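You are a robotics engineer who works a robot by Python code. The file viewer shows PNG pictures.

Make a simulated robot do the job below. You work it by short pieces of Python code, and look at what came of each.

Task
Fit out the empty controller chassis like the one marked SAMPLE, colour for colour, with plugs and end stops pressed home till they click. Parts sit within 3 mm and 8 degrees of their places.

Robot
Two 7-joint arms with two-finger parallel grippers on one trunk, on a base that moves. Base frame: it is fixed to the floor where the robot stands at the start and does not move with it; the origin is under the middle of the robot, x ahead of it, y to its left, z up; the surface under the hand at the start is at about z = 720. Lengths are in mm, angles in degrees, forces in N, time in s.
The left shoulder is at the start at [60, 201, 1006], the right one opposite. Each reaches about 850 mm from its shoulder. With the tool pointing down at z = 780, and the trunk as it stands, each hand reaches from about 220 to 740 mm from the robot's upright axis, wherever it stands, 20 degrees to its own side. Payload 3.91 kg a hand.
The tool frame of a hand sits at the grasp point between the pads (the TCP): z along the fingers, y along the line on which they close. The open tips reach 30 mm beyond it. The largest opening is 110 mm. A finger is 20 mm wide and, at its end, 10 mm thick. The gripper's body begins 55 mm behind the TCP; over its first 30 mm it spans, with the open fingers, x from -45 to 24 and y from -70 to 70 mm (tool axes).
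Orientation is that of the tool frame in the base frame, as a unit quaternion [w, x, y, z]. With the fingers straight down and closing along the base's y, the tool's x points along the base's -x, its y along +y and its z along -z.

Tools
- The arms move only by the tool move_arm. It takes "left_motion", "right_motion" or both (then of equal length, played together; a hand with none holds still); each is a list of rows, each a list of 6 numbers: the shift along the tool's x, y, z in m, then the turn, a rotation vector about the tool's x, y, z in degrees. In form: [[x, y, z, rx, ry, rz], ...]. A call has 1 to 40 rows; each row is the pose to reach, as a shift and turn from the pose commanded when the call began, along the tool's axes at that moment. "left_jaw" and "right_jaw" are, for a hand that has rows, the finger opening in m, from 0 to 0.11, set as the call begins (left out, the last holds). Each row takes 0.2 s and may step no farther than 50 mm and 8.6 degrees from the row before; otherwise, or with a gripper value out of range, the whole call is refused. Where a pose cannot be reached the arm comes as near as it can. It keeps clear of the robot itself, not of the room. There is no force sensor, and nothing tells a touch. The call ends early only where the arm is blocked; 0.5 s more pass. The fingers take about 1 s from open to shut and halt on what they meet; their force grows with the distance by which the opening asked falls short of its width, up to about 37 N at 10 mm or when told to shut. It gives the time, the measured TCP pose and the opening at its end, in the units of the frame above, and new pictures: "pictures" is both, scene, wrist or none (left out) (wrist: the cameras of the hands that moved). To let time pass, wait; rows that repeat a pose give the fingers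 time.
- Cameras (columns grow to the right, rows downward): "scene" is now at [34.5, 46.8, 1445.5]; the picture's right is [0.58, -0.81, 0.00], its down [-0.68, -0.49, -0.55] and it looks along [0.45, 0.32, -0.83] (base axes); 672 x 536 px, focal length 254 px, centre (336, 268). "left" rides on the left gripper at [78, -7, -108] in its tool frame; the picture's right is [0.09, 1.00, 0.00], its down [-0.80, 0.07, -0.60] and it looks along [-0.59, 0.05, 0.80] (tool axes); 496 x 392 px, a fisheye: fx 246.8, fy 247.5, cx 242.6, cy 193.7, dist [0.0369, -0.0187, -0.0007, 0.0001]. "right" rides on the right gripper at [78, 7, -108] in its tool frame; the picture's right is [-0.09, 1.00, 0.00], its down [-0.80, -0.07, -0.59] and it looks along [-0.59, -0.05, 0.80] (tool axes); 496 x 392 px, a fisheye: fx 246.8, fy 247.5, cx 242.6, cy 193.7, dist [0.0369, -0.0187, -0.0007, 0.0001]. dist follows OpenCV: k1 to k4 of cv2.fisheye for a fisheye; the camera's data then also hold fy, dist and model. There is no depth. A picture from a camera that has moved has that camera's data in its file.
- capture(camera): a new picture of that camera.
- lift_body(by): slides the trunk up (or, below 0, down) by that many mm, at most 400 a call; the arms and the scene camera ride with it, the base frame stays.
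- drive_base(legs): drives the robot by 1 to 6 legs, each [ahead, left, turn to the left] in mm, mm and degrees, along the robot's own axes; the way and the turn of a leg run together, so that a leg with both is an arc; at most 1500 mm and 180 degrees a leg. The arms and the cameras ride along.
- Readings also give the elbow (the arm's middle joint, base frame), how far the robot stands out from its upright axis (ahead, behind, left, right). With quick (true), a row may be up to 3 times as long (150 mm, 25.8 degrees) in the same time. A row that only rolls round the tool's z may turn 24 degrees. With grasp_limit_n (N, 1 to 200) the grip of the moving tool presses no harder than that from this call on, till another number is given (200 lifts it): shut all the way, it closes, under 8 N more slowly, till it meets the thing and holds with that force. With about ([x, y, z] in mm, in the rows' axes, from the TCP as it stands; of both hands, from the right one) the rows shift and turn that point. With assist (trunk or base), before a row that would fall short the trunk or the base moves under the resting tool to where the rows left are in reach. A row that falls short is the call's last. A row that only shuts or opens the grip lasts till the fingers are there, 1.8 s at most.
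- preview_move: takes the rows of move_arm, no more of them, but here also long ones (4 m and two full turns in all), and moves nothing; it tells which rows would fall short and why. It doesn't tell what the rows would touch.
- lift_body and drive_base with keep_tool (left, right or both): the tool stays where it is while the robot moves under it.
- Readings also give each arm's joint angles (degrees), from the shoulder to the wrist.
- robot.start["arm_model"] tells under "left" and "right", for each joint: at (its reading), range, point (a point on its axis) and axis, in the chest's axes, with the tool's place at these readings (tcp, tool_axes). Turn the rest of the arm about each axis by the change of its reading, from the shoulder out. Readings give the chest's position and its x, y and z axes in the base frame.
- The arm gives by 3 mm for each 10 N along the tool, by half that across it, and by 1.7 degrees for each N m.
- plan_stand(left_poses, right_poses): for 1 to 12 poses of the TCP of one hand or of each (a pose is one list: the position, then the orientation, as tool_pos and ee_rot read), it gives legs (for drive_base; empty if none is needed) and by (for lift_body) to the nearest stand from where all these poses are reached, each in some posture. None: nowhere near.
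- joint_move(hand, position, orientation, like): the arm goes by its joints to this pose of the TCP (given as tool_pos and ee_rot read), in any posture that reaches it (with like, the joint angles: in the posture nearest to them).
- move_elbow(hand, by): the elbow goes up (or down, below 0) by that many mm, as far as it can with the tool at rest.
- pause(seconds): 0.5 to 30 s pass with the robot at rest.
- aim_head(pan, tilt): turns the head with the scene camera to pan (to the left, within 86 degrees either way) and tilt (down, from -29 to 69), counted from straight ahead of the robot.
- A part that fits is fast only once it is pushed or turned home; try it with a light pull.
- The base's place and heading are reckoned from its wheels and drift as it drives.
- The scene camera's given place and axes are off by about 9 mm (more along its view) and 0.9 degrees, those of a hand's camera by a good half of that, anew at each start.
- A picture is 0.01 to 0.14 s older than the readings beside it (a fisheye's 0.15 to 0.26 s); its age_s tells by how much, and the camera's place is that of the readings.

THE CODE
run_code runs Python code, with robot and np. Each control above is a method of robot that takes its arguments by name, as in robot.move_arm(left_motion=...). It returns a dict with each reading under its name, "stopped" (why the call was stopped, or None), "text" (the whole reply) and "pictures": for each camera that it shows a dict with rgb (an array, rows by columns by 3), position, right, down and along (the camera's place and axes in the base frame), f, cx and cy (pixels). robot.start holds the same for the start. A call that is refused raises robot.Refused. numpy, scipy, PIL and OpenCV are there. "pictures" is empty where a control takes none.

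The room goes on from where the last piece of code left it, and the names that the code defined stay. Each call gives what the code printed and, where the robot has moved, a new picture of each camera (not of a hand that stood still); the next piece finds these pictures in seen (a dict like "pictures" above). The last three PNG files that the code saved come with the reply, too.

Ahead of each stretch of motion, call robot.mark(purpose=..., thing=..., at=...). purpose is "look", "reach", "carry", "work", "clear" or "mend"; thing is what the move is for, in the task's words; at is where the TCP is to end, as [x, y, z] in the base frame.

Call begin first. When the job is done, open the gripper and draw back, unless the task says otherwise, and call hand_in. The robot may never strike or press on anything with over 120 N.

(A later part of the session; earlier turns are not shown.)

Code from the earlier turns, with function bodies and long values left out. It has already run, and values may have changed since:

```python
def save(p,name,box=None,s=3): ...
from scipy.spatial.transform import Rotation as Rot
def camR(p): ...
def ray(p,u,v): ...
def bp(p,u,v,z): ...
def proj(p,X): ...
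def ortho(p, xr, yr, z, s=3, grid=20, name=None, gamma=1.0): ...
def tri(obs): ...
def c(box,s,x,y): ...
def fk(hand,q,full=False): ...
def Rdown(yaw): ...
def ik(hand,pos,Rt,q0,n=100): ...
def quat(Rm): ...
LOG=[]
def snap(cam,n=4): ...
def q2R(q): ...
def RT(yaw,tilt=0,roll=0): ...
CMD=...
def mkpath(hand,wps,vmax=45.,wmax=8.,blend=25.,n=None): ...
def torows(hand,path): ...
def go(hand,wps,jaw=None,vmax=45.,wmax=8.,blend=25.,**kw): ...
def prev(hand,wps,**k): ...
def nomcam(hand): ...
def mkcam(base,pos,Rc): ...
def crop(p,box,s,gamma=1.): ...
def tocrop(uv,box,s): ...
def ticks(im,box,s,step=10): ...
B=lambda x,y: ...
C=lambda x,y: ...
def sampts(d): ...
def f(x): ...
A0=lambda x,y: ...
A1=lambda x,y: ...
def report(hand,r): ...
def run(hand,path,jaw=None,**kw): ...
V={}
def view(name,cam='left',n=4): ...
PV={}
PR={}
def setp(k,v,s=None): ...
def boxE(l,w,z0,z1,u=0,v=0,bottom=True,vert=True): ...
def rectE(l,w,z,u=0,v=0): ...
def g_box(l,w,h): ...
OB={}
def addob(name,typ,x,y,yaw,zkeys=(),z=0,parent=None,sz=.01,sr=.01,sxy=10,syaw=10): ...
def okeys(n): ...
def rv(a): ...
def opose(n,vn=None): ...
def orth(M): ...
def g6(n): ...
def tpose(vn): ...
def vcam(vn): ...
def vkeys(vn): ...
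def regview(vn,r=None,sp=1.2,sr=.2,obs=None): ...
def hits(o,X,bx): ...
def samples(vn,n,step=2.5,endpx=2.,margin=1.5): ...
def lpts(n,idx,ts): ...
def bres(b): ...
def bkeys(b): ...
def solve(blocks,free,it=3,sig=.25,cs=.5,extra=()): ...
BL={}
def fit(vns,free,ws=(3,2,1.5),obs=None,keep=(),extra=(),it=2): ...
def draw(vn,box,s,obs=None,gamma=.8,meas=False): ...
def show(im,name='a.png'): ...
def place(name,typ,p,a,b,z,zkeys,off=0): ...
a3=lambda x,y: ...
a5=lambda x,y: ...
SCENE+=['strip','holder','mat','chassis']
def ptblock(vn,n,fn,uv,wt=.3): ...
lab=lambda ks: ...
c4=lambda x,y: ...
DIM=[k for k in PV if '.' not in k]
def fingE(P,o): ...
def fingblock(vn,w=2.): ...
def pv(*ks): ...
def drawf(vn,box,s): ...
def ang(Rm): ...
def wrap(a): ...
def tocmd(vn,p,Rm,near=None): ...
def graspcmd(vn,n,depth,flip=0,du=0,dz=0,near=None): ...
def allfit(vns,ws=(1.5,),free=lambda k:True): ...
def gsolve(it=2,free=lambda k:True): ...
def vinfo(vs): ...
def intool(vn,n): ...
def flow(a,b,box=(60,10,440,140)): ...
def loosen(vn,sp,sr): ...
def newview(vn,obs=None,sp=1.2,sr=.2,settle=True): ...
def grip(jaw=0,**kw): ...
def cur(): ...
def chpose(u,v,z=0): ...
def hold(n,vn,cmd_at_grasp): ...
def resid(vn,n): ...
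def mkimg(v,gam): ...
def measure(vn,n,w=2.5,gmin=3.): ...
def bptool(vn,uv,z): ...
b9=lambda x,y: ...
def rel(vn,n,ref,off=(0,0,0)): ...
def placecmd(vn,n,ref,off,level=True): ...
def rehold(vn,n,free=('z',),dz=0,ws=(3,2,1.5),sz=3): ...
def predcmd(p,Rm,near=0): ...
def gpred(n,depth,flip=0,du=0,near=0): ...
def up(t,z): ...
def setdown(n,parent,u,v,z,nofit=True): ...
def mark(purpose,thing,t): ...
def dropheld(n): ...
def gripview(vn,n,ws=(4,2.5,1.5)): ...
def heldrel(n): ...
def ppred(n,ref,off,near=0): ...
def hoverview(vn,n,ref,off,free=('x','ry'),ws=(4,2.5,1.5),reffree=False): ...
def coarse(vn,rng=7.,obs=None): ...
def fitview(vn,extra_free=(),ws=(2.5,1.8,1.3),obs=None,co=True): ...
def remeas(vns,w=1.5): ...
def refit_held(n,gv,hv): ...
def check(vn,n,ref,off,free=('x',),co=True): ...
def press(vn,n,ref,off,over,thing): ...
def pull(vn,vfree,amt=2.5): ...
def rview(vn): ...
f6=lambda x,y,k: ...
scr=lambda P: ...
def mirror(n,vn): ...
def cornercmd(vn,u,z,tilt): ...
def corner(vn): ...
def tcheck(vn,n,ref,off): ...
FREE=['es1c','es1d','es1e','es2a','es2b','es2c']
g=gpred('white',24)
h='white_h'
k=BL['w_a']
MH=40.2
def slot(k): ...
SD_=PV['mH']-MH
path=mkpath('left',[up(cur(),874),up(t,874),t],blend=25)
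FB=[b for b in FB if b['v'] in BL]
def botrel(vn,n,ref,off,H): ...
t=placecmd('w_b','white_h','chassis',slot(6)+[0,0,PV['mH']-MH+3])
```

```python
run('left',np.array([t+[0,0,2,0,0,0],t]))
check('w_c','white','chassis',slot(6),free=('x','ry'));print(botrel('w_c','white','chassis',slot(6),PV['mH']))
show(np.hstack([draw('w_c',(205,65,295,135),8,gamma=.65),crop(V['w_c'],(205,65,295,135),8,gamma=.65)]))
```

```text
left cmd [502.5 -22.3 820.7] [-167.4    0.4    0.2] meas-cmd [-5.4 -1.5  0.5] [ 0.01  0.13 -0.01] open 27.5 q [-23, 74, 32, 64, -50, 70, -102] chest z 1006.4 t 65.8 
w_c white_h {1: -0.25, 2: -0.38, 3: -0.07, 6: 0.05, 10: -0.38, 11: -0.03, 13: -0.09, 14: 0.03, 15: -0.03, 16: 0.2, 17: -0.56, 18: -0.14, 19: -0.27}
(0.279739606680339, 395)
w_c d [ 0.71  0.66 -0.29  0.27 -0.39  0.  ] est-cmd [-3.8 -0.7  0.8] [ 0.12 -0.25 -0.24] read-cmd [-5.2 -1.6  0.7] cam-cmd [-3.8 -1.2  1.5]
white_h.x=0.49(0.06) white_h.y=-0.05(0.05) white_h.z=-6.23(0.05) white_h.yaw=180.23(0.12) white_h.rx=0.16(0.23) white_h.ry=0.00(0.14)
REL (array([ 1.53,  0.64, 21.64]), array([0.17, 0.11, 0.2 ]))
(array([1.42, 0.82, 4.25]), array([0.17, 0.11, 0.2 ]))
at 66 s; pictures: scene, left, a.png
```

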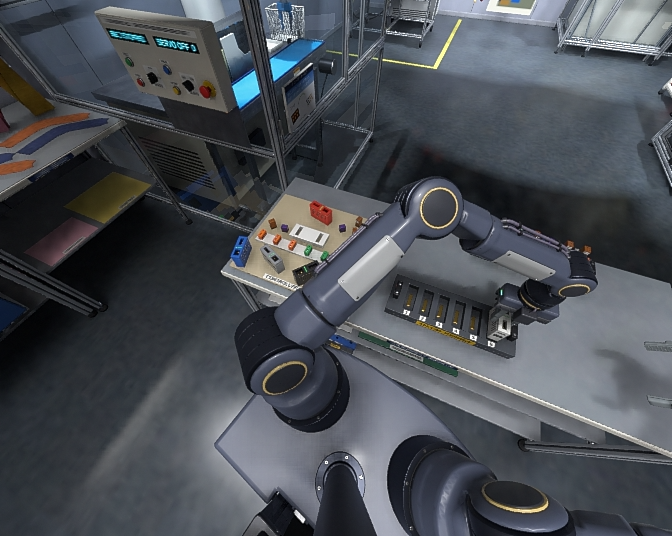

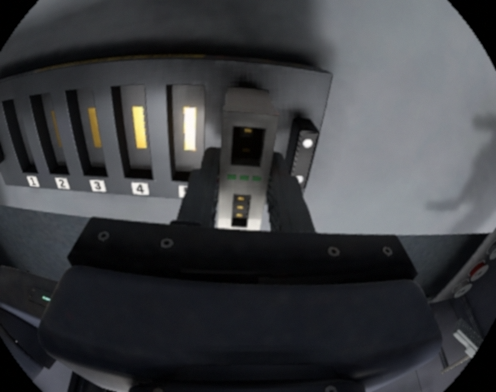

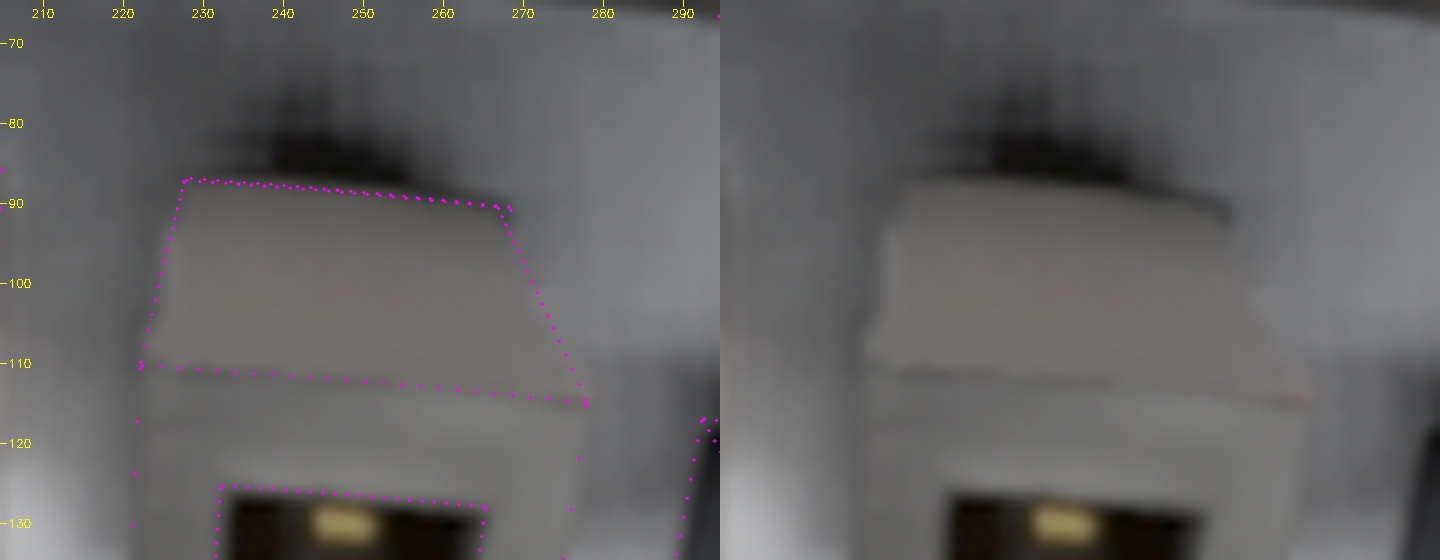

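```python
def trim(vn,n,ref,off,H,height,gain=1.,rot=True):
    """move so that held n's bottom is centred, at 'height' over ref's top"""
    t=placecmd(vn,n+'_h',ref,np.array([off[0],off[1],H+height]))
    e,a=botrel(vn,n,ref,off,H)
    if not rot or np.abs(a).max()<.35:
        R2=opose(ref)[1];t=cur();t[:3]+=R2@np.array([-e[0],-e[1],height-e[2]])
    t[:2]=cur()[:2]+gain*(t[:2]-cur()[:2]);print('trim',(t-cur()).round(2))
    return t
t=trim('w_c','white','chassis',slot(6),PV['mH'],2.2);run('left',np.array([t]))
check('w_d','white','chassis',slot(6),free=());print(botrel('w_d','white','chassis',slot(6),PV['mH']))
```

```text
trim [-1.2  -1.11 -2.05  0.    0.    0.  ]
left cmd [501.3 -23.4 818.7] [-167.4    0.4    0.2] meas-cmd [-2.4 -1.8  2. ] [ 0.01  0.13 -0.01] open 27.5 q [-23, 75, 32, 64, -50, 70, -102] chest z 1006.4 t 66.9 
w_d white_h {1: -0.26, 2: -0.43, 3: -0.12, 6: 0.03, 10: 1.28, 11: -0.02, 13: -0.1, 14: 0.04, 15: -0.04, 16: 0.17, 17: -0.6, 18: -0.32, 19: -0.18}
(0.2677201368299404, 393)
w_d d [ 0.19  1.09 -0.96  0.25 -0.31  0.1 ] est-cmd [-2.4 -0.3  1. ] [ 0.14 -0.26 -0.23] read-cmd [-2.  -1.8  1.8] cam-cmd [-3.2 -1.   2.1]
white_h.x=0.49(0.06) white_h.y=-0.05(0.05) white_h.z=-6.23(0.05) white_h.yaw=180.23(0.12) white_h.rx=0.16(0.23) white_h.ry=0.00(0.14)
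REL (array([ 1.53, -0.08, 19.81]), array([0.17, 0.1 , 0.22]))
(array([1.42, 0.09, 2.42]), array([0.17, 0.1 , 0.22]))
at 67 s; pictures: scene
```

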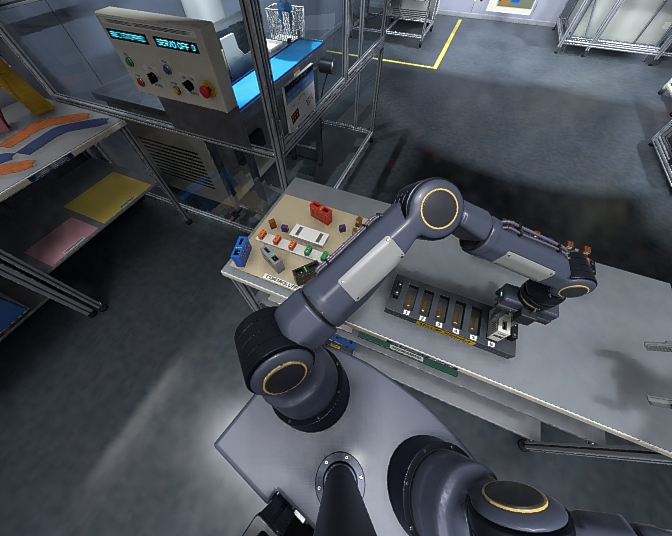

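```python
t=trim('w_d','white','chassis',slot(6),PV['mH'],1.8);run('left',np.array([t]))
check('w_e','white','chassis',slot(6),free=());print(botrel('w_e','white','chassis',slot(6),PV['mH']))
for v in('w_b','w_c','w_d','w_e'): print(V[v]['r']['left_joint angles'],V[v]['r']['left_elbow'],V[v]['r']['chest position'])
```

```text
trim [-1.36 -0.4  -0.62  0.    0.    0.  ]
left cmd [499.9 -23.8 818. ] [-167.4    0.4    0.2] meas-cmd [-2.9 -0.1  0.9] [ 0.01  0.13 -0.01] open 27.5 q [-23, 75, 32, 64, -50, 70, -102] chest z 1006.4 t 67.9 
w_e white_h {1: -0.25, 2: -0.38, 3: -0.02, 6: 0.11, 10: 0.04, 11: 0.03, 13: -0.13, 14: 0.04, 15: -0.03, 16: 0.13, 17: -0.59, 18: -0.36, 19: -0.1}
(0.2712256320436477, 391)
w_e d [ 0.76 -0.58 -0.54  0.26 -0.32  0.09] est-cmd [-1.7 -0.7  0.3] [ 0.13 -0.28 -0.22] read-cmd [-2.9  0.   0.8] cam-cmd [-2.  -0.3  0.9]
white_h.x=0.49(0.06) white_h.y=-0.05(0.05) white_h.z=-6.23(0.05) white_h.yaw=180.23(0.12) white_h.rx=0.16(0.23) white_h.ry=0.00(0.14)
REL (array([ 0.7 , -0.7 , 18.48]), array([0.16, 0.09, 0.21]))
(array([ 0.61, -0.54,  1.09]), array([0.16, 0.09, 0.21]))
[-23.5, 73.5, 32.1, 65.1, -50.9, 69.4, -101.1] [374.1, 246.8, 1142.1] [18.2, 132.2, 1006.4]
[-23.0, 74.4, 32.1, 63.8, -50.4, 69.8, -102.1] [376.4, 244.4, 1132.6] [18.2, 132.2, 1006.4]
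[-23.1, 74.6, 32.0, 63.7, -50.5, 69.7, -102.1] [375.2, 245.6, 1134.3] [18.2, 132.2, 1006.4]
[-23.1, 74.8, 32.0, 63.7, -50.5, 69.6, -101.9] [375.8, 245.4, 1135.7] [18.3, 132.2, 1006.4]
at 68 s; pictures: scene
```

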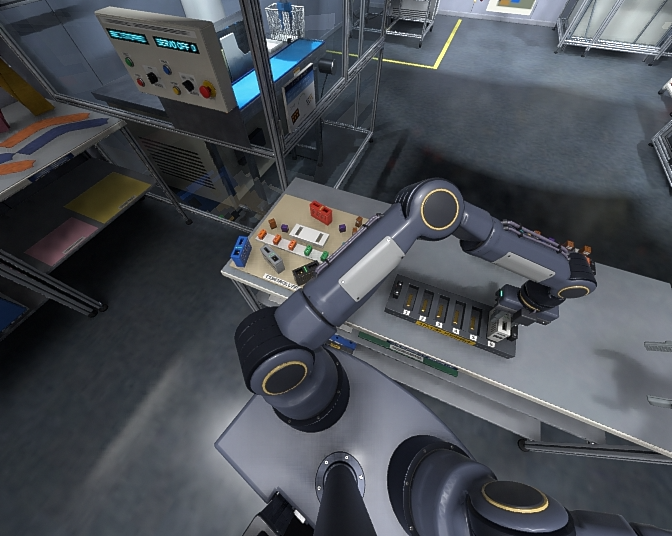

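```python
t=trim('w_e','white','chassis',slot(6),PV['mH'],-2.5);run('left',np.array([t+[0,0,2.8,0,0,0],t]))
check('w_f','white','chassis',slot(6),free=('x','ry'));print(botrel('w_f','white','chassis',slot(6),PV['mH']));print(V['w_f']['r']['left_joint angles'])
```

```text
trim [-0.71  0.39 -3.59  0.    0.    0.  ]
left cmd [499.2 -23.4 814.5] [-167.4    0.4    0.2] meas-cmd [-2.9 -3.1  0.5] [ 0.13  0.14 -0.01] open 27.5 q [-23, 75, 32, 64, -51, 69, -102] chest z 1006.4 t 69.2 
w_f white_h {1: -0.19, 2: -0.29, 3: -0.77, 10: -0.1, 11: 0.1, 13: -0.17, 14: 0.07, 15: -0.01, 16: 0.21, 17: -0.6, 18: -0.21, 19: -0.13}
(0.3054766283511139, 409)
w_f d [ 0.6   0.65 -0.96  0.23 -0.37  0.07] est-cmd [-2.  -1.6 -0.2] [ 0.06 -0.41 -0.29] read-cmd [-3.  -3.1  0.6] cam-cmd [-2.2 -1.4  0.9]
white_h.x=0.44(0.07) white_h.y=-0.05(0.05) white_h.z=-6.23(0.05) white_h.yaw=180.23(0.12) white_h.rx=0.16(0.23) white_h.ry=0.18(0.36)
REL (array([-0.33, -0.93, 14.44]), array([0.23, 0.13, 0.15]))
(array([-0.45, -0.7 , -2.95]), array([0.23, 0.13, 0.15]))
[-23.2, 75.1, 31.7, 63.9, -50.7, 69.1, -101.7]
at 70 s; pictures: scene, left
```

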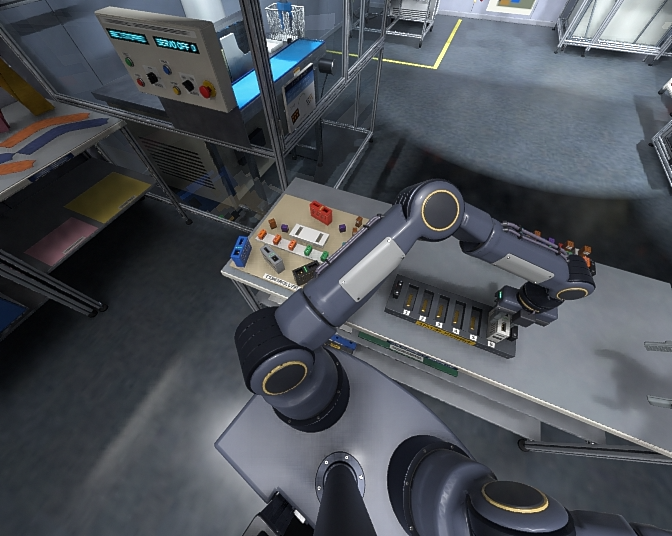

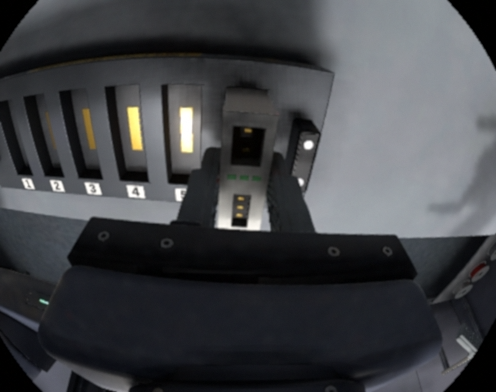

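```python
def seat(vn,n,ref,off,over):
    t=placecmd(vn,n+'_h',ref,off);t[3:]=cur()[3:];t[:2]=cur()[:2]+.7*(t[:2]-cur()[:2])
    z0=cur()[2];z1=t[2]-over;m=max(2,int(np.ceil((z0-z1)/7))+1)
    s=np.minimum(1,(m-np.arange(m))/2.);s=np.cumsum(s)/s.sum()
    return run('left',np.array([up(t,z0+(z1-z0)*a) for a in s]))
seat('w_f','white','chassis',slot(6),4)
check('w_g','white','chassis',slot(6),free=('x','ry'))
```

```text
left cmd [499.3 -22.7 796. ] [-167.4    0.4    0.2] meas-cmd [-2.3 -2.   4.5] [-0.29 -0.25  0.1 ] open 27.5 q [-23, 76, 31, 65, -52, 67, -101] chest z 1006.5 t 70.6 
w_g white_h {1: -0.1, 2: 0.63, 3: -0.46, 10: 1.32, 11: 0.34, 13: -0.12, 14: 0.05, 15: -0.04, 16: 0.14, 17: -0.55, 18: -0.13, 19: -0.28}
(0.28067328039001954, 397)
w_g d [-0.93  0.8  -0.76  0.28 -0.32 -0.05] est-cmd [-2.5 -1.1  3.3] [ 0.05 -0.65  0.08] read-cmd [-2.3 -2.   4.4] cam-cmd [-0.9 -1.8  3.8]
white_h.x=0.47(0.07) white_h.y=-0.05(0.05) white_h.z=-6.23(0.05) white_h.yaw=180.23(0.12) white_h.rx=0.16(0.23) white_h.ry=0.05(0.38)
REL (array([-0.47,  0.28, -0.52]), array([-0.15, -0.24,  0.13]))
at 71 s; pictures: scene, left
```

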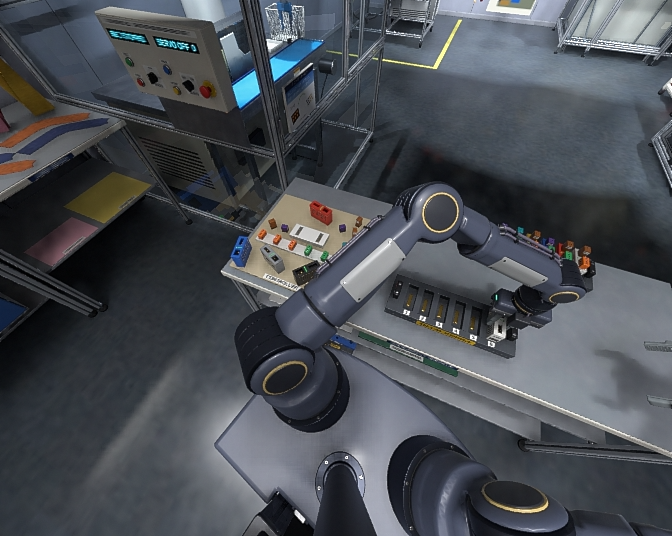

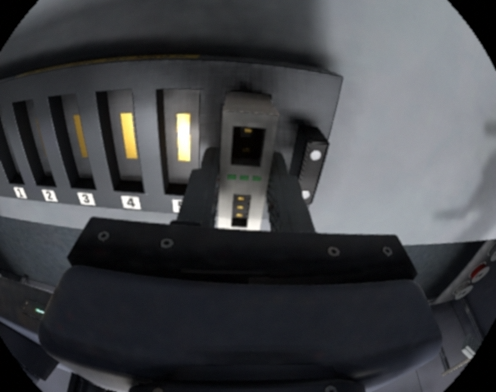

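```python
MH=39.7
def setdown(n,parent,u,v,z,nofit=True):
    SCENE.remove(n+'_h');addob(n+'_p',OB[n]['type'],u,v,0,z=z,parent=parent,sz=.5,sr=.01,sxy=.6,syaw=.7);OB[n+'_p']['nofit']=nofit;SCENE.append(n+'_p');dropheld(n)
setdown('white','chassis',*slot(6))
for v in('w_c','w_d','w_e','w_f','w_g'): BL.pop(v,None)
FREE+=['w_a','w_f']
def fetch(prevname,n,name,depth,jaw,near,flip=0,zc=850,du=0):
    g=gpred(n,depth,flip=flip,near=near,du=du);print(g.round(1));t=cur()
    path=mkpath('left',[up(t,zc),up(g,zc),g],blend=22)
    tx=robot.preview_move(left_motion=torows('left',path))['text'];print(len(path),tx)
    assert 'every row' in tx
    mark('clear',prevname,up(t,zc));grip(jaw)
    mark('reach',name,g);r=run('left',path);assert not r['stopped']
    return grip(0)
fetch('white module','red','red module',24,40,-93,zc=862)
gripview('r_a','red')
show(draw('r_a',(100,0,400,235),4))
```

```text
[560.2 623.6 793.1 -91.8  -0.2   0.2]
19 every row is in reach
left cmd [499.3 -22.7 796. ] [-167.4    0.4    0.2] meas-cmd [-1.9 -1.4 -0.3] [-0.24  0.33 -0.01] open 39.6 q [-22, 76, 31, 64, -51, 67, -102] chest z 1006.3 t 72.4 
left cmd [560.2 623.6 793.1] [-91.8  -0.2   0.2] meas-cmd [-1.6 -1.  -0.4] [-0.02  0.08 -0.14] open 39.6 q [38, 52, 17, 61, -36, 62, -105] chest z 1006.7 t 76.7 
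left cmd [560.2 623.6 793.1] [-91.8  -0.2   0.2] meas-cmd [-0.7 -1.   0.4] [-0.02  0.08 -0.14] open 27.8 q [38, 52, 17, 61, -36, 62, -105] chest z 1006.7 t 77.9 
(0.19494504210489744, 430)
r_a d [-0.16  0.03 -0.15 -0.16  0.05 -0.03] est-cmd [-0.8 -0.1 -0.1] [-0.17  0.11 -0.17] read-cmd [-0.7 -1.   0.4] cam-cmd [-0.5  0.7 -0.4]
held [ 1.25 -1.29 -5.55] 0
red_h.x=0.81(0.07) red_h.y=-0.18(0.05) red_h.z=-5.56(0.05) red_h.yaw=-0.15(0.11) red_h.rx=-0.05(0.18) red_h.ry=0.13(0.18)
r_a red_h {0: -0.72, 1: 0.17, 3: -0.16, 4: 0.09, 8: 0.34, 9: -0.45, 12: 0.03, 13: -0.08, 14: 0.33, 15: -0.96, 16: 0.1, 17: -0.07, 19: -0.82}
at 78 s; pictures: scene, left, a.png
```

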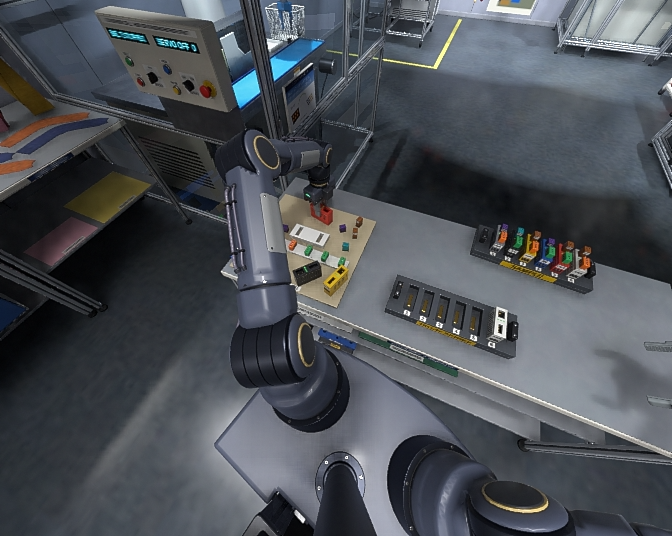

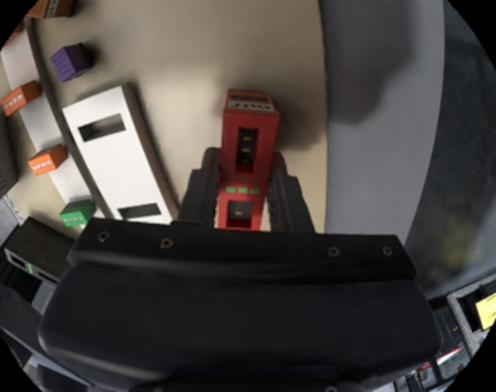

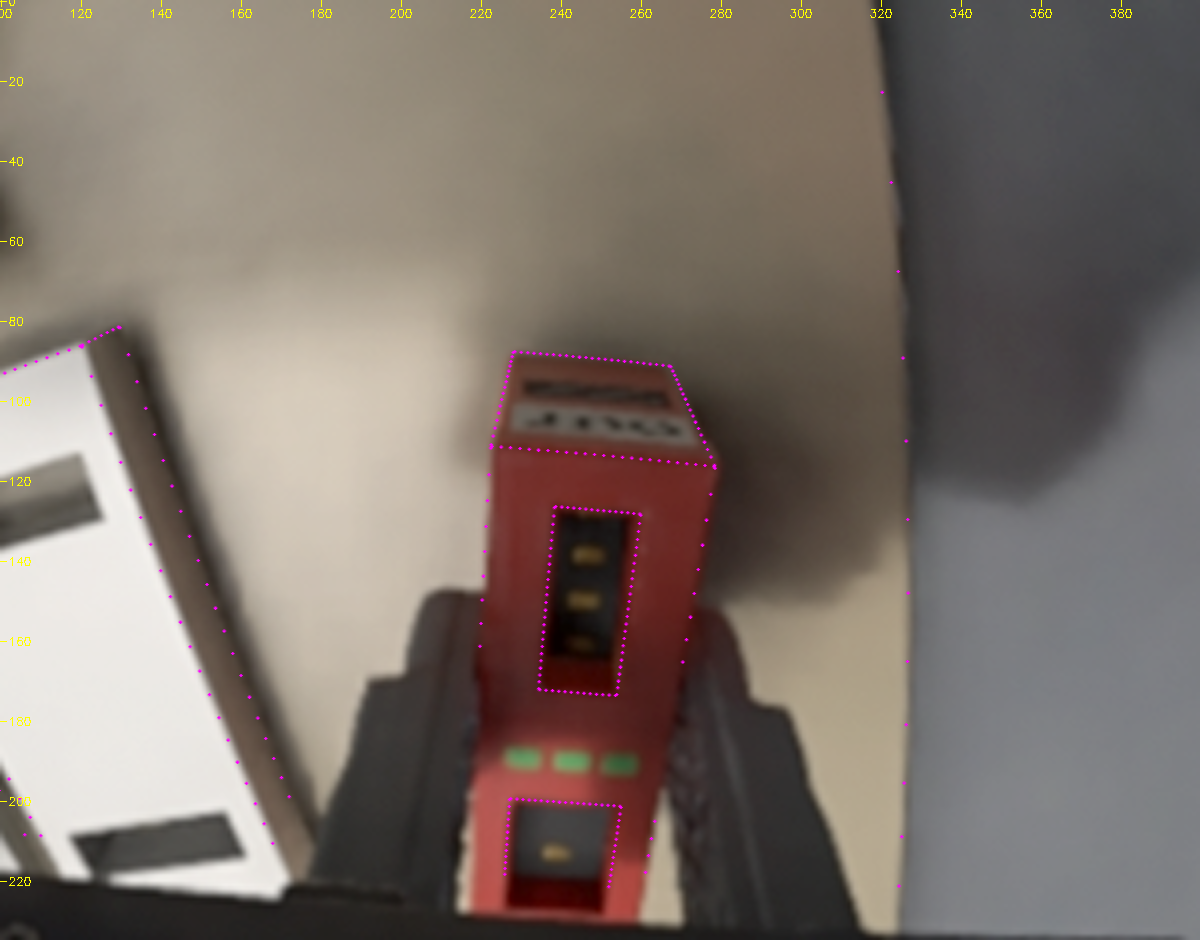

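```python
def carry(n,name,ref,off,H,hover,zc,near=12):
    t=ppred(n,ref,(off[0],off[1],H+hover),near=near);print(t.round(1))
    path=mkpath('left',[up(cur(),zc),up(t,zc),t],blend=22);tx=robot.preview_move(left_motion=torows('left',path))['text'];print(len(path),tx)
    assert 'every row' in tx
    mark('carry',name,t-[0,0,H+hover-off[2],0,0,0]);r=run('left',path);assert not r['stopped']
carry('red','red module','chassis',slot(5),PV['mH'],9,872)
hoverview('r_b','red','chassis',slot(5));print(botrel('r_b','red','chassis',slot(5),PV['mH']))
check('r_b2','red','chassis',slot(5),free=());print(botrel('r_b2','red','chassis',slot(5),PV['mH']))
for v in('r_b','r_b2'): print(V[v]['r']['left_joint angles'],V[v]['r']['left_elbow'])
show(draw('r_b2',(120,40,420,235),4.5,gamma=.65))
```

```text
[488.   22.1 824.6  12.8  -0.1  -0.1]
18 every row is in reach
left cmd [488.   22.1 824.6] [12.8 -0.1 -0.1] meas-cmd [-2.7 -1.2  0.8] [-0.22 -0.   -0.21] open 27.8 q [-36, 63, 0, 76, -20, 55, 62] chest z 1005.8 t 82.0 
r_b red_h {0: 0.12, 1: 0.66, 3: 0.42, 4: -0.04, 8: -0.31, 9: -1.01, 12: -0.22, 13: 0.36, 14: 0.21, 15: 0.56, 16: 0.1, 17: 0.21, 19: -0.84}
(0.17842335668918768, 596)
r_b d [-0.26  0.32 -0.13  0.   -0.07  0.09] est-cmd [-1.8 -1.1  0.7] [-0.28  0.08 -0.18] read-cmd [-2.4 -1.3  0.3] cam-cmd [-0.7 -1.6  1.4]
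red_h.x=0.54(0.05) red_h.y=-0.18(0.05) red_h.z=-5.56(0.05) red_h.yaw=-0.15(0.11) red_h.rx=-0.05(0.18) red_h.ry=-0.26(0.12)
REL (array([ 0.09,  0.1 , 26.61]), array([-0.34, -0.24, -0.38]))
(array([ 0.32, -0.25,  8.71]), array([-0.34, -0.24, -0.38]))
r_b2 red_h {0: 0.23, 1: 0.68, 3: 0.42, 4: -0.06, 8: -0.23, 9: -1.02, 12: -0.22, 13: 0.36, 14: 0.31, 15: 0.56, 16: 0.06, 17: 0.22, 19: 0.31}
(0.1661487522415493, 588)
r_b2 d [ 0.07  0.62  0.42  0.04 -0.06 -0.05] est-cmd [-1.4 -1.1  0.6] [ 0.24  0.02 -0.09] read-cmd [-1.9 -2.5 -0.6] cam-cmd [-1.  -0.9  0.9]
red_h.x=0.54(0.05) red_h.y=-0.18(0.05) red_h.z=-5.56(0.05) red_h.yaw=-0.15(0.11) red_h.rx=-0.05(0.18) red_h.ry=-0.26(0.12)
REL (array([ 0.51,  0.07, 26.47]), array([-0.25, -0.18,  0.13]))
(array([ 0.69, -0.18,  8.57]), array([-0.25, -0.18,  0.13]))
[-36.2, 63.2, 0.4, 75.7, -19.9, 54.8, 62.5] [321.2, 219.4, 1209.9]
[-36.2, 63.3, 0.3, 75.5, -19.7, 54.9, 62.9] [321.2, 219.4, 1209.9]
at 83 s; pictures: scene, left, a.png
```

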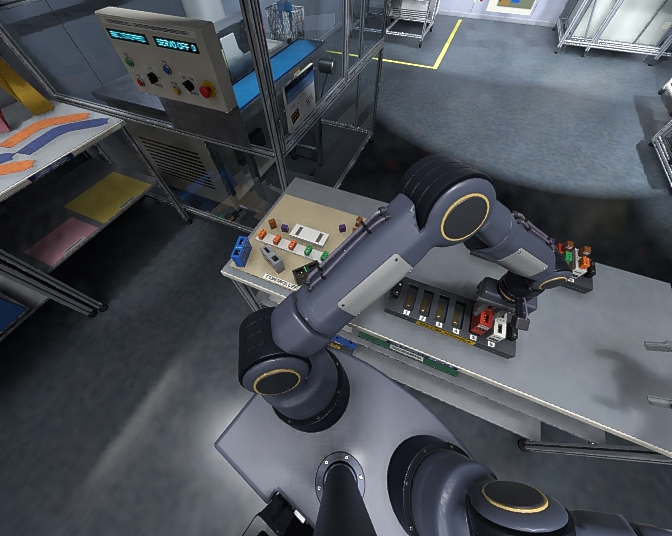

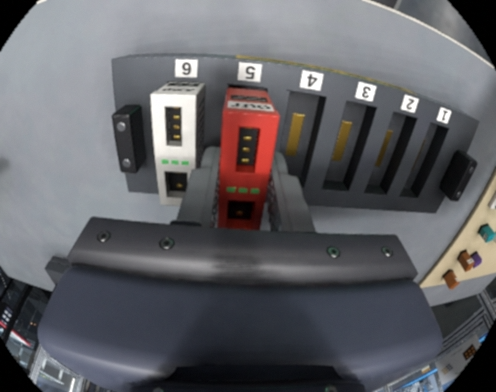

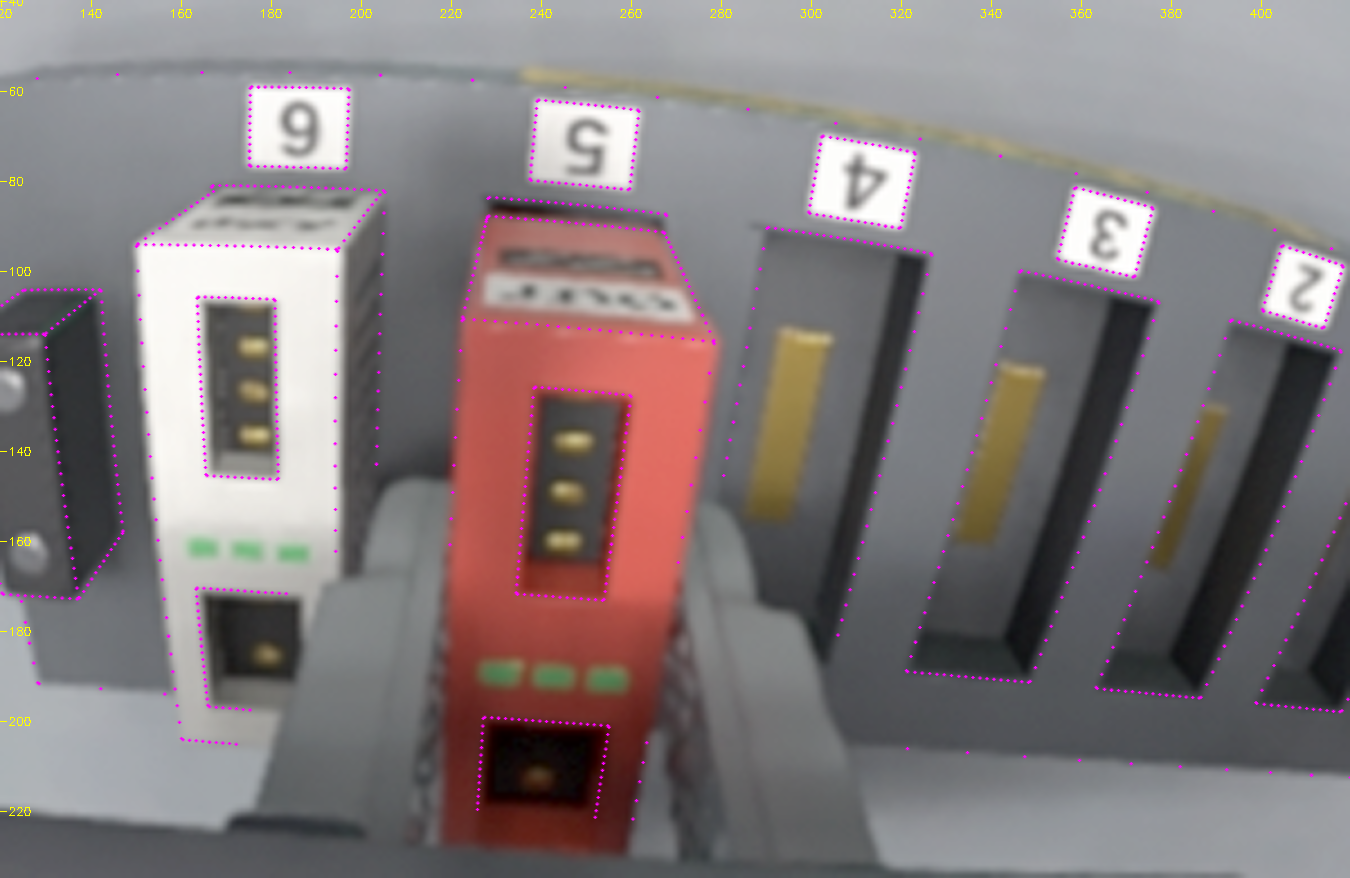

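```python
SETTLE=1.5
def newview(vn,obs=None,sp=1.2,sr=.2,settle=True):
    if settle:
        r=robot.pause(seconds=SETTLE if settle is True else settle);LOG.append(('left',np.r_[CMD['left'][0],CMD['left'][1]],r))
    view(vn);regview(vn,obs=obs,sp=sp,sr=sr)
def look(vn,n,ref,off,H,free=(),settle=True,quiet=True):
    newview(vn,sp=3,settle=settle);h=n+'_h';OB[h]['nofit']=True
    o=fitview(vn);OB[h]['nofit']=False;k=BL[vn]
    if free:
        PR[h+'.x']=(PV[h+'.x'],.5)
        if 'z' in free: PR[h+'.z']=(PV[h+'.z'],3)
        fit([vn],lambda k:k in[h+'.'+a for a in free],ws=(2.5,1.5),obs=[h]);pv(h)
    b=measure(vn,h,1.5);r_=bres(b);BL[vn]=k
    e,a=botrel(vn,n,ref,off,H);tp,tR=tpose(vn)
    print(vn,'fit %.2f'%o[0],o[1],'held res %.2f'%np.median(np.abs(r_)),len(r_),'est-cmd',(tp-V[vn]['cmd'][:3]).round(1),'BOTTOM',e,a)
    if o[0]>.35 or np.median(np.abs(r_))>.6: print('!! poor fit')
    BL.pop(vn);return e,a
FREE.append('r_b2');BL.pop('r_b')
t=trim('r_b2','red','chassis',slot(5),PV['mH'],2);run('left',np.array([t+[0,0,2.5,0,0,0],t]))
e,a=look('r_c','red','chassis',slot(5),PV['mH'])
```

```text
trim [-0.71  0.02 -6.57  0.    0.    0.  ]
left cmd [487.3  22.1 818. ] [12.8 -0.1 -0.1] meas-cmd [-3.1 -0.9  0.7] [-0.1   0.01  0.25] open 27.8 q [-36, 64, 0, 76, -20, 54, 63] chest z 1005.8 t 84.3 
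r_c fit 0.16 582 held res 0.37 138 est-cmd [-2.3  0.4  0.7] BOTTOM [-0.52  1.65  2.14] [-0.26 -0.19  0.12]
at 86 s; pictures: scene, left
```

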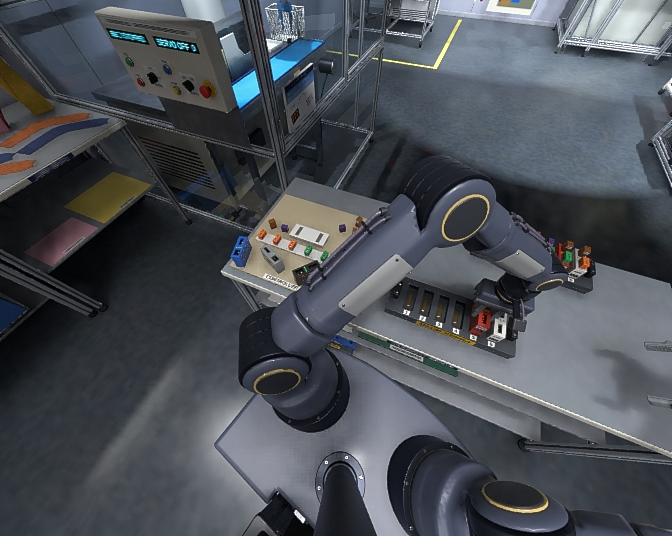

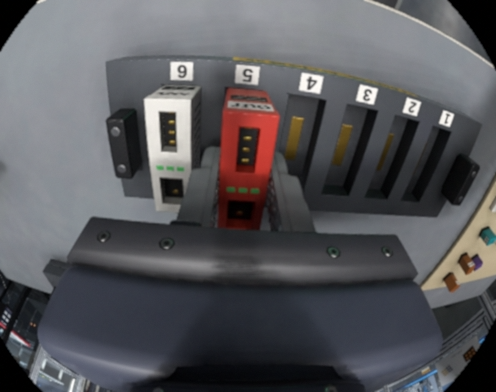

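```python
np.set_printoptions(precision=2)
for v in['es1c','es1d','es1e','es1g','es2a','es2b','es2c','es2f','es2h','es2i','es2j','w_a','w_b','w_c','w_d','w_e','w_f','r_a','r_b','r_b2','r_c']:
    q=np.array(V[v]['r']['left_joint angles']);p,Rm,pts,axs=fk('left',q,True);Rb=rv(np.array([0,0,-.12]));p=Rb@p+[16.5,133,1006];Rm=Rb@Rm;cm=V[v]['cmd'];tp,tR=tpose(v)
    e=np.r_[p-cm[:3],np.degrees(Rot.from_matrix(Rm@RT(*cm[3:]).T).as_rotvec())]
    J=np.r_[np.cross(axs,fk('left',q)[0]-pts).T*np.pi/180,axs.T]
    print('%-5s'%v,q,'fk-cmd',e[:3].round(1),e[3:].round(2),'est-fk',(tp-p).round(1),'dq',(np.linalg.pinv(J)@e).round(2))
```

```text
es1c  [ 23.6  36.4  -7.   92.1 -19.9  43.1  -1.9] fk-cmd [-2.7 -4.2  3.2] [ 0.07  0.17 -0.18] est-fk [ 1.8  1.7 -2.9] dq [-0.63 -0.73 -0.17  0.99 -0.29  0.04  0.51]
es1d  [-18.9  39.6  -5.5 111.1 -27.3  37.3  50.5] fk-cmd [-4.  -4.6  3.1] [ 0.09 -0.11  0.11] est-fk [ 2.1  1.3 -1.9] dq [-1.09 -0.45 -0.05  0.62  0.02  0.1   1.1 ]
es1e  [-17.8  42.7  -5.8 110.8 -27.8  34.4  50.1] fk-cmd [-2.9 -3.   3.5] [-0.35  0.04 -0.04] est-fk [ 2.1  0.6 -1.6] dq [-0.25 -0.62  0.36  0.48  0.32  0.18  0.13]
es1g  [-17.9  43.3  -6.2 111.1 -27.9  33.2  50.3] fk-cmd [-2.6 -2.5  3.2] [-0.52 -0.14  0.01] est-fk [ 2.1  0.9 -2.2] dq [-0.11 -0.69  0.34  0.61  0.28 -0.17  0.08]
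es2a  [ 33.5  39.   -7.4  84.2 -15.   45.1 -15.7] fk-cmd [-4.8 -2.4  2.8] [-0.11 -0.04 -0.03] est-fk [ 1.9  1.3 -2.5] dq [ 0.02 -0.98 -0.01  1.35 -0.03 -0.36 -0.06]
es2b  [-41.6  76.2   0.1  53.8 -16.9  64.6  63.9] fk-cmd [-5.2 -1.1  5.5] [0.02 0.03 0.07] est-fk [ 2.6  0.4 -2.1] dq [-0.54 -0.94  0.06  1.08  0.1   0.03  0.6 ]
es2c  [-41.5  78.6  -0.1  52.1 -17.   63.6  64. ] fk-cmd [-4.2 -1.6  4.9] [-0.1   0.1   0.22] est-fk [ 2.1  0.6 -2.1] dq [-0.43 -0.74  0.09  0.76  0.19  0.08  0.59]
es2f  [-41.5  78.5  -0.2  52.3 -16.8  63.3  63.9] fk-cmd [-3.8 -1.9  4.5] [-0.31  0.07  0.22] est-fk [ 2.   0.8 -2.2] dq [-0.35 -0.75  0.15  0.83  0.21 -0.16  0.53]
es2h  [-41.5  78.6  -0.5  52.2 -16.6  63.2  63.5] fk-cmd [-2.5 -1.1  4.9] [-0.28 -0.02  0.03] est-fk [ 2.1  0.6 -1.9] dq [-0.25 -0.76  0.13  0.74  0.12 -0.11  0.26]
es2i  [-37.1  82.7   3.8  42.1 -11.9  74.6  57.9] fk-cmd [-3.2 -1.3  4.4] [-0.15 -0.04 -0.1 ] est-fk [ 2.4  0.7 -3. ] dq [-0.3  -0.8   0.12  1.    0.08 -0.26  0.27]
es2j  [-34.5  88.3   6.   31.6  -9.2  83.4  54.6] fk-cmd [-3.5 -1.9  4.1] [ 0.21 -0.07 -0.19] est-fk [ 2.4  1.  -2.7] dq [-0.48 -0.64  0.    0.82 -0.02 -0.04  0.41]
w_a   [ 43.1  55.    3.8  46.  -19.5  66.6 -57.1] fk-cmd [-4.5 -1.4  2.6] [-0.3   0.03  0.1 ] est-fk [ 2.   1.  -2.3] dq [ 0.29 -1.05  0.1   1.56  0.17 -0.33  0.01]
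w_b   [ -23.5   73.5   32.1   65.1  -50.9   69.4 -101.1] fk-cmd [-6.6 -1.9  3. ] [-0.28 -0.11 -0.01] est-fk [ 1.4  0.2 -3.5] dq [-0.21 -0.77  0.18  1.49  0.05 -0.55  1.09]
w_c   [ -23.    74.4   32.1   63.8  -50.4   69.8 -102.1] fk-cmd [-5.9 -1.2  3.3] [-0.05 -0.06  0.03] est-fk [ 2.1  0.4 -2.5] dq [-0.23 -0.74  0.12  1.29  0.08 -0.24  0.97]
w_d   [ -23.1   74.6   32.    63.7  -50.5   69.7 -102.1] fk-cmd [-4.7 -0.7  3.8] [ 0.02 -0.12 -0.05] est-fk [ 2.3  0.4 -2.8] dq [-0.22 -0.73  0.11  1.1   0.05 -0.1   0.75]
w_e   [ -23.1   74.8   32.    63.7  -50.5   69.6 -101.9] fk-cmd [-4.1 -0.8  2.7] [0.01 0.01 0.09] est-fk [ 2.4  0.1 -2.4] dq [-0.19 -0.52  0.09  0.83  0.11 -0.05  0.7 ]
w_f   [ -23.2   75.1   31.7   63.9  -50.7   69.1 -101.7] fk-cmd [-4.2 -1.6  2.2] [ 0.11 -0.12 -0.  ] est-fk [ 2.2  0.1 -2.3] dq [-0.36 -0.41  0.01  0.73 -0.   -0.06  0.75]
r_a   [  38.    52.4   17.1   60.8  -35.7   62.2 -105. ] fk-cmd [-2.  -1.   2.4] [ 0.14 -0.09 -0.18] est-fk [ 1.2  0.9 -2.5] dq [ 0.05 -0.68  0.    0.98 -0.09 -0.34  0.14]
r_b   [-36.2  63.2   0.4  75.7 -19.9  54.8  62.5] fk-cmd [-4.8 -1.7  2.5] [-0.11 -0.15 -0.37] est-fk [ 3.   0.6 -1.8] dq [-0.49 -0.6   0.1   0.96 -0.07 -0.37  0.29]
r_b2  [-36.2  63.3   0.3  75.5 -19.7  54.9  62.9] fk-cmd [-4.2 -1.8  2.3] [-0.12 -0.07  0.23] est-fk [ 2.9  0.7 -1.8] dq [-0.48 -0.5   0.01  0.76  0.12 -0.27  0.7 ]
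r_c   [-36.1  63.6   0.1  76.2 -19.8  53.8  63. ] fk-cmd [-4.9 -0.4  2.9] [-0.18 -0.12  0.22] est-fk [ 2.6  0.9 -2.1] dq [-0.44 -0.8  -0.01  1.22  0.08 -0.51  0.69]
at 86 s; pictures: none, as the robot has not moved
```

```python
SETTLE=.5
def enter(vn,n,ref,off,H,pre=2.0,tries=4,tag='e'):
    """trim and rest the part on the rim with a few newtons until it drops in"""
    e,a=botrel(vn,n,ref,off,H);R2=opose(ref)[1];zc=None
    for i in range(tries):
        t=trim(vn,n,ref,off,H,-pre)
        if zc is None:
            zc=t[2];rows=[up(t,max(t[2]+pre+1.2,(t[2]+cur()[2])/2)),t] if e[2]>1 else [t]
        else: t[2]=zc;rows=[t]
        run('left',np.array(rows));vn='%s_%s%d'%(n,tag,i)
        e,a=look(vn,n,ref,off,H,free=('x','ry') if OB[n]['type']=='module' else ())
        if e[2]<-1.1: return vn
        if max(abs(e[0]),abs(e[1]))<.45: zc-=1.0
    print('not in yet');return None
vn=enter('r_c','red','chassis',slot(5),PV['mH'],tries=3)
```

```text
trim [ 0.87 -1.49 -4.14  0.    0.    0.  ]
left cmd [488.1  20.6 813.9] [12.8 -0.1 -0.1] meas-cmd [-4.3 -1.1  3.7] [-0.1   0.01  0.25] open 27.8 q [-36, 64, 0, 76, -20, 54, 63] chest z 1005.9 t 86.7 
red_h.x=0.58(0.06) red_h.y=-0.18(0.05) red_h.z=-5.56(0.05) red_h.yaw=-0.15(0.11) red_h.rx=-0.05(0.18) red_h.ry=-0.58(0.16)
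red_e0 fit 0.18 585 held res 0.30 138 est-cmd [-2.1 -1.1  2.9] BOTTOM [ 0.19 -1.57  0.22] [-0.34 -0.51  0.11]
trim [ 0.1   1.25 -2.21 -0.1  -0.51  0.34]
left cmd [488.2  21.9 813.9] [12.7 -0.6  0.2] meas-cmd [-2.7 -1.   1. ] [-0.2   0.37 -0.33] open 27.8 q [-36, 65, 0, 75, -20, 55, 62] chest z 1005.7 t 87.8 
red_h.x=0.51(0.06) red_h.y=-0.18(0.05) red_h.z=-5.56(0.05) red_h.yaw=-0.15(0.11) red_h.rx=-0.05(0.18) red_h.ry=-0.24(0.26)
red_e1 fit 0.18 586 held res 0.30 128 est-cmd [-1.3 -0.9  0.7] BOTTOM [ 0.14  0.18 -2.06] [ 0.16  0.59 -0.4 ]
at 88 s; pictures: scene, left
```

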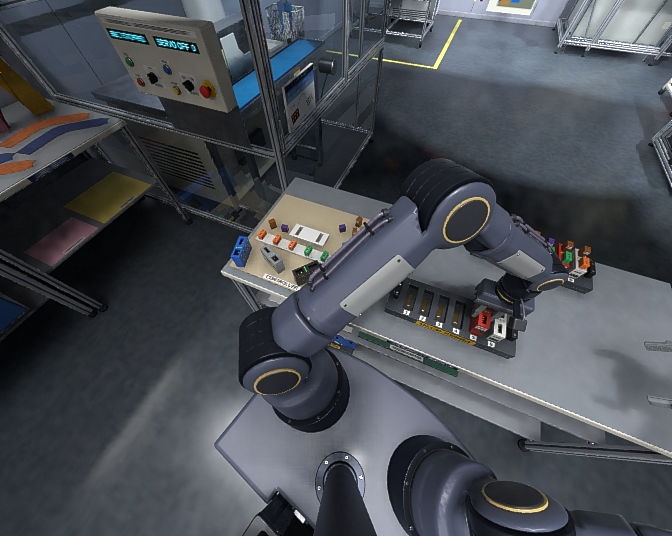

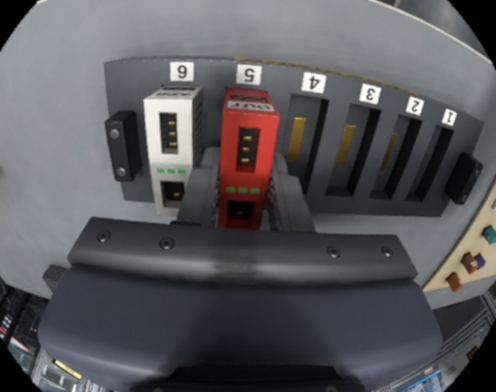

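```python
t=cur();t[3:]=[12.9,-.2,0];CMD_=None
def seat(vn,n,ref,off,over):
    t=placecmd(vn,n+'_h',ref,off);t=cur()+.6*(t-cur())*[1,1,1/.6,1,1,1];c0=cur()
    z0=cur()[2];z1=t[2]-over;m=max(2,int(np.ceil((z0-z1)/7))+1)
    s=np.minimum(1,(m-np.arange(m))/2.);s=np.cumsum(s)/s.sum()
    return run('left',np.array([up(t,z0+(z1-z0)*a) for a in s]))
seat(vn,'red','chassis',slot(5),3.5)
e,a=look('r_s','red','chassis',slot(5),PV['mH'])
```

```text
left cmd [487.8  21.8 794.5] [13.  -0.3  0.1] meas-cmd [-2.3 -1.4  4.3] [-0.09 -0.06 -0.11] open 27.8 q [-35, 66, 1, 76, -22, 52, 64] chest z 1006.0 t 89.3 
r_s fit 0.18 605 held res 0.33 117 est-cmd [-1.8 -0.9  4.6] BOTTOM [  0.07  -0.01 -17.47] [-0.09 -0.2   0.05]
at 90 s; pictures: scene, left
```

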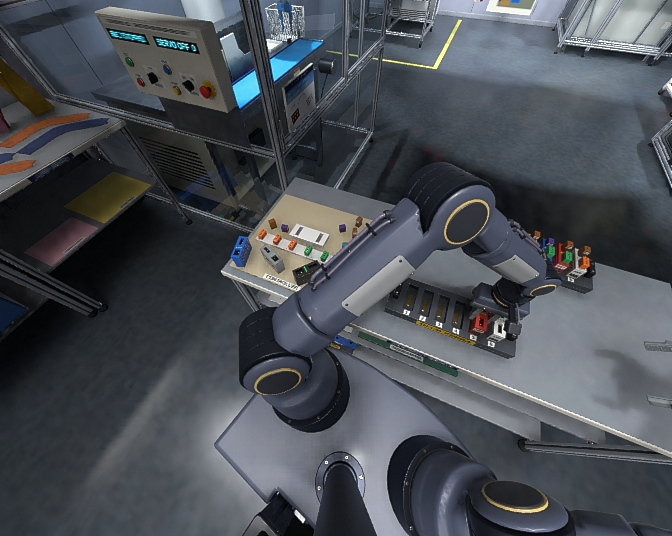

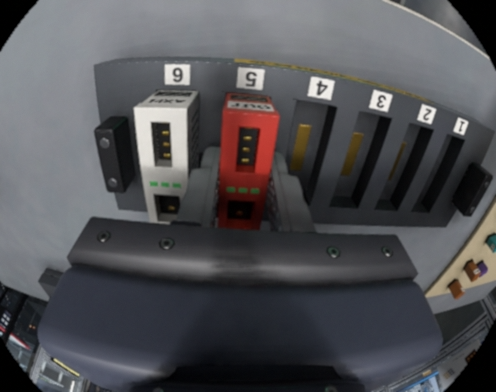

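```python
setdown('red','chassis',*slot(5));FREE+=['red_e1']
pv('blue')
fetch('red module','blue','blue module',24,39,208,zc=862)
gripview('b_a','blue')
show(draw('b_a',(100,0,400,235),4))
```

```text
blue.x=266.59(0.56) blue.y=726.38(0.66) blue.yaw=-150.82(0.20)
[268.8 727.4 793.1 209.2  -0.3  -0.1]
29 every row is in reach
left cmd [487.8  21.8 794.5] [13.  -0.3  0.1] meas-cmd [-3.   0.2  2.9] [-0.09 -0.06 -0.  ] open 38.7 q [-35, 66, 1, 76, -22, 52, 64] chest z 1005.8 t 90.6 
left cmd [268.8 727.4 793.1] [209.2  -0.3  -0.1] meas-cmd [-2.9  0.2  0.7] [ 0.02  0.27 -0.01] open 38.7 q [29, 35, -48, 96, 28, 42, 124] chest z 1004.4 t 97.5 
left cmd [268.8 727.4 793.1] [209.2  -0.3  -0.1] meas-cmd [-3.3 -2.   1.4] [ 0.02  0.27 -0.01] open 27.3 q [29, 35, -48, 96, 28, 42, 124] chest z 1004.4 t 98.3 
(0.2198081864713528, 737)
b_a d [ 0.25  0.07 -0.43  0.04  0.06  0.04] est-cmd [-2.7 -1.6  1.2] [-359.96    0.32   -0.22] read-cmd [-3.3 -2.   1.4] cam-cmd [-2.7 -1.2  1.9]
held [-0.71 -0.14 -6.92] 0
blue_h.x=-0.80(0.08) blue_h.y=-0.06(0.05) blue_h.z=-6.90(0.05) blue_h.yaw=-0.16(0.11) blue_h.rx=0.13(0.18) blue_h.ry=0.31(0.27)
b_a blue_h {0: -0.8, 1: -0.23, 3: 0.58, 4: -0.04, 8: 0.02, 9: -0.03, 12: 0.46, 13: -0.25, 14: -0.42, 15: 0.48, 16: 0.24, 17: -0.45, 19: 0.36}
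at 98 s; pictures: scene, left, a.png
```

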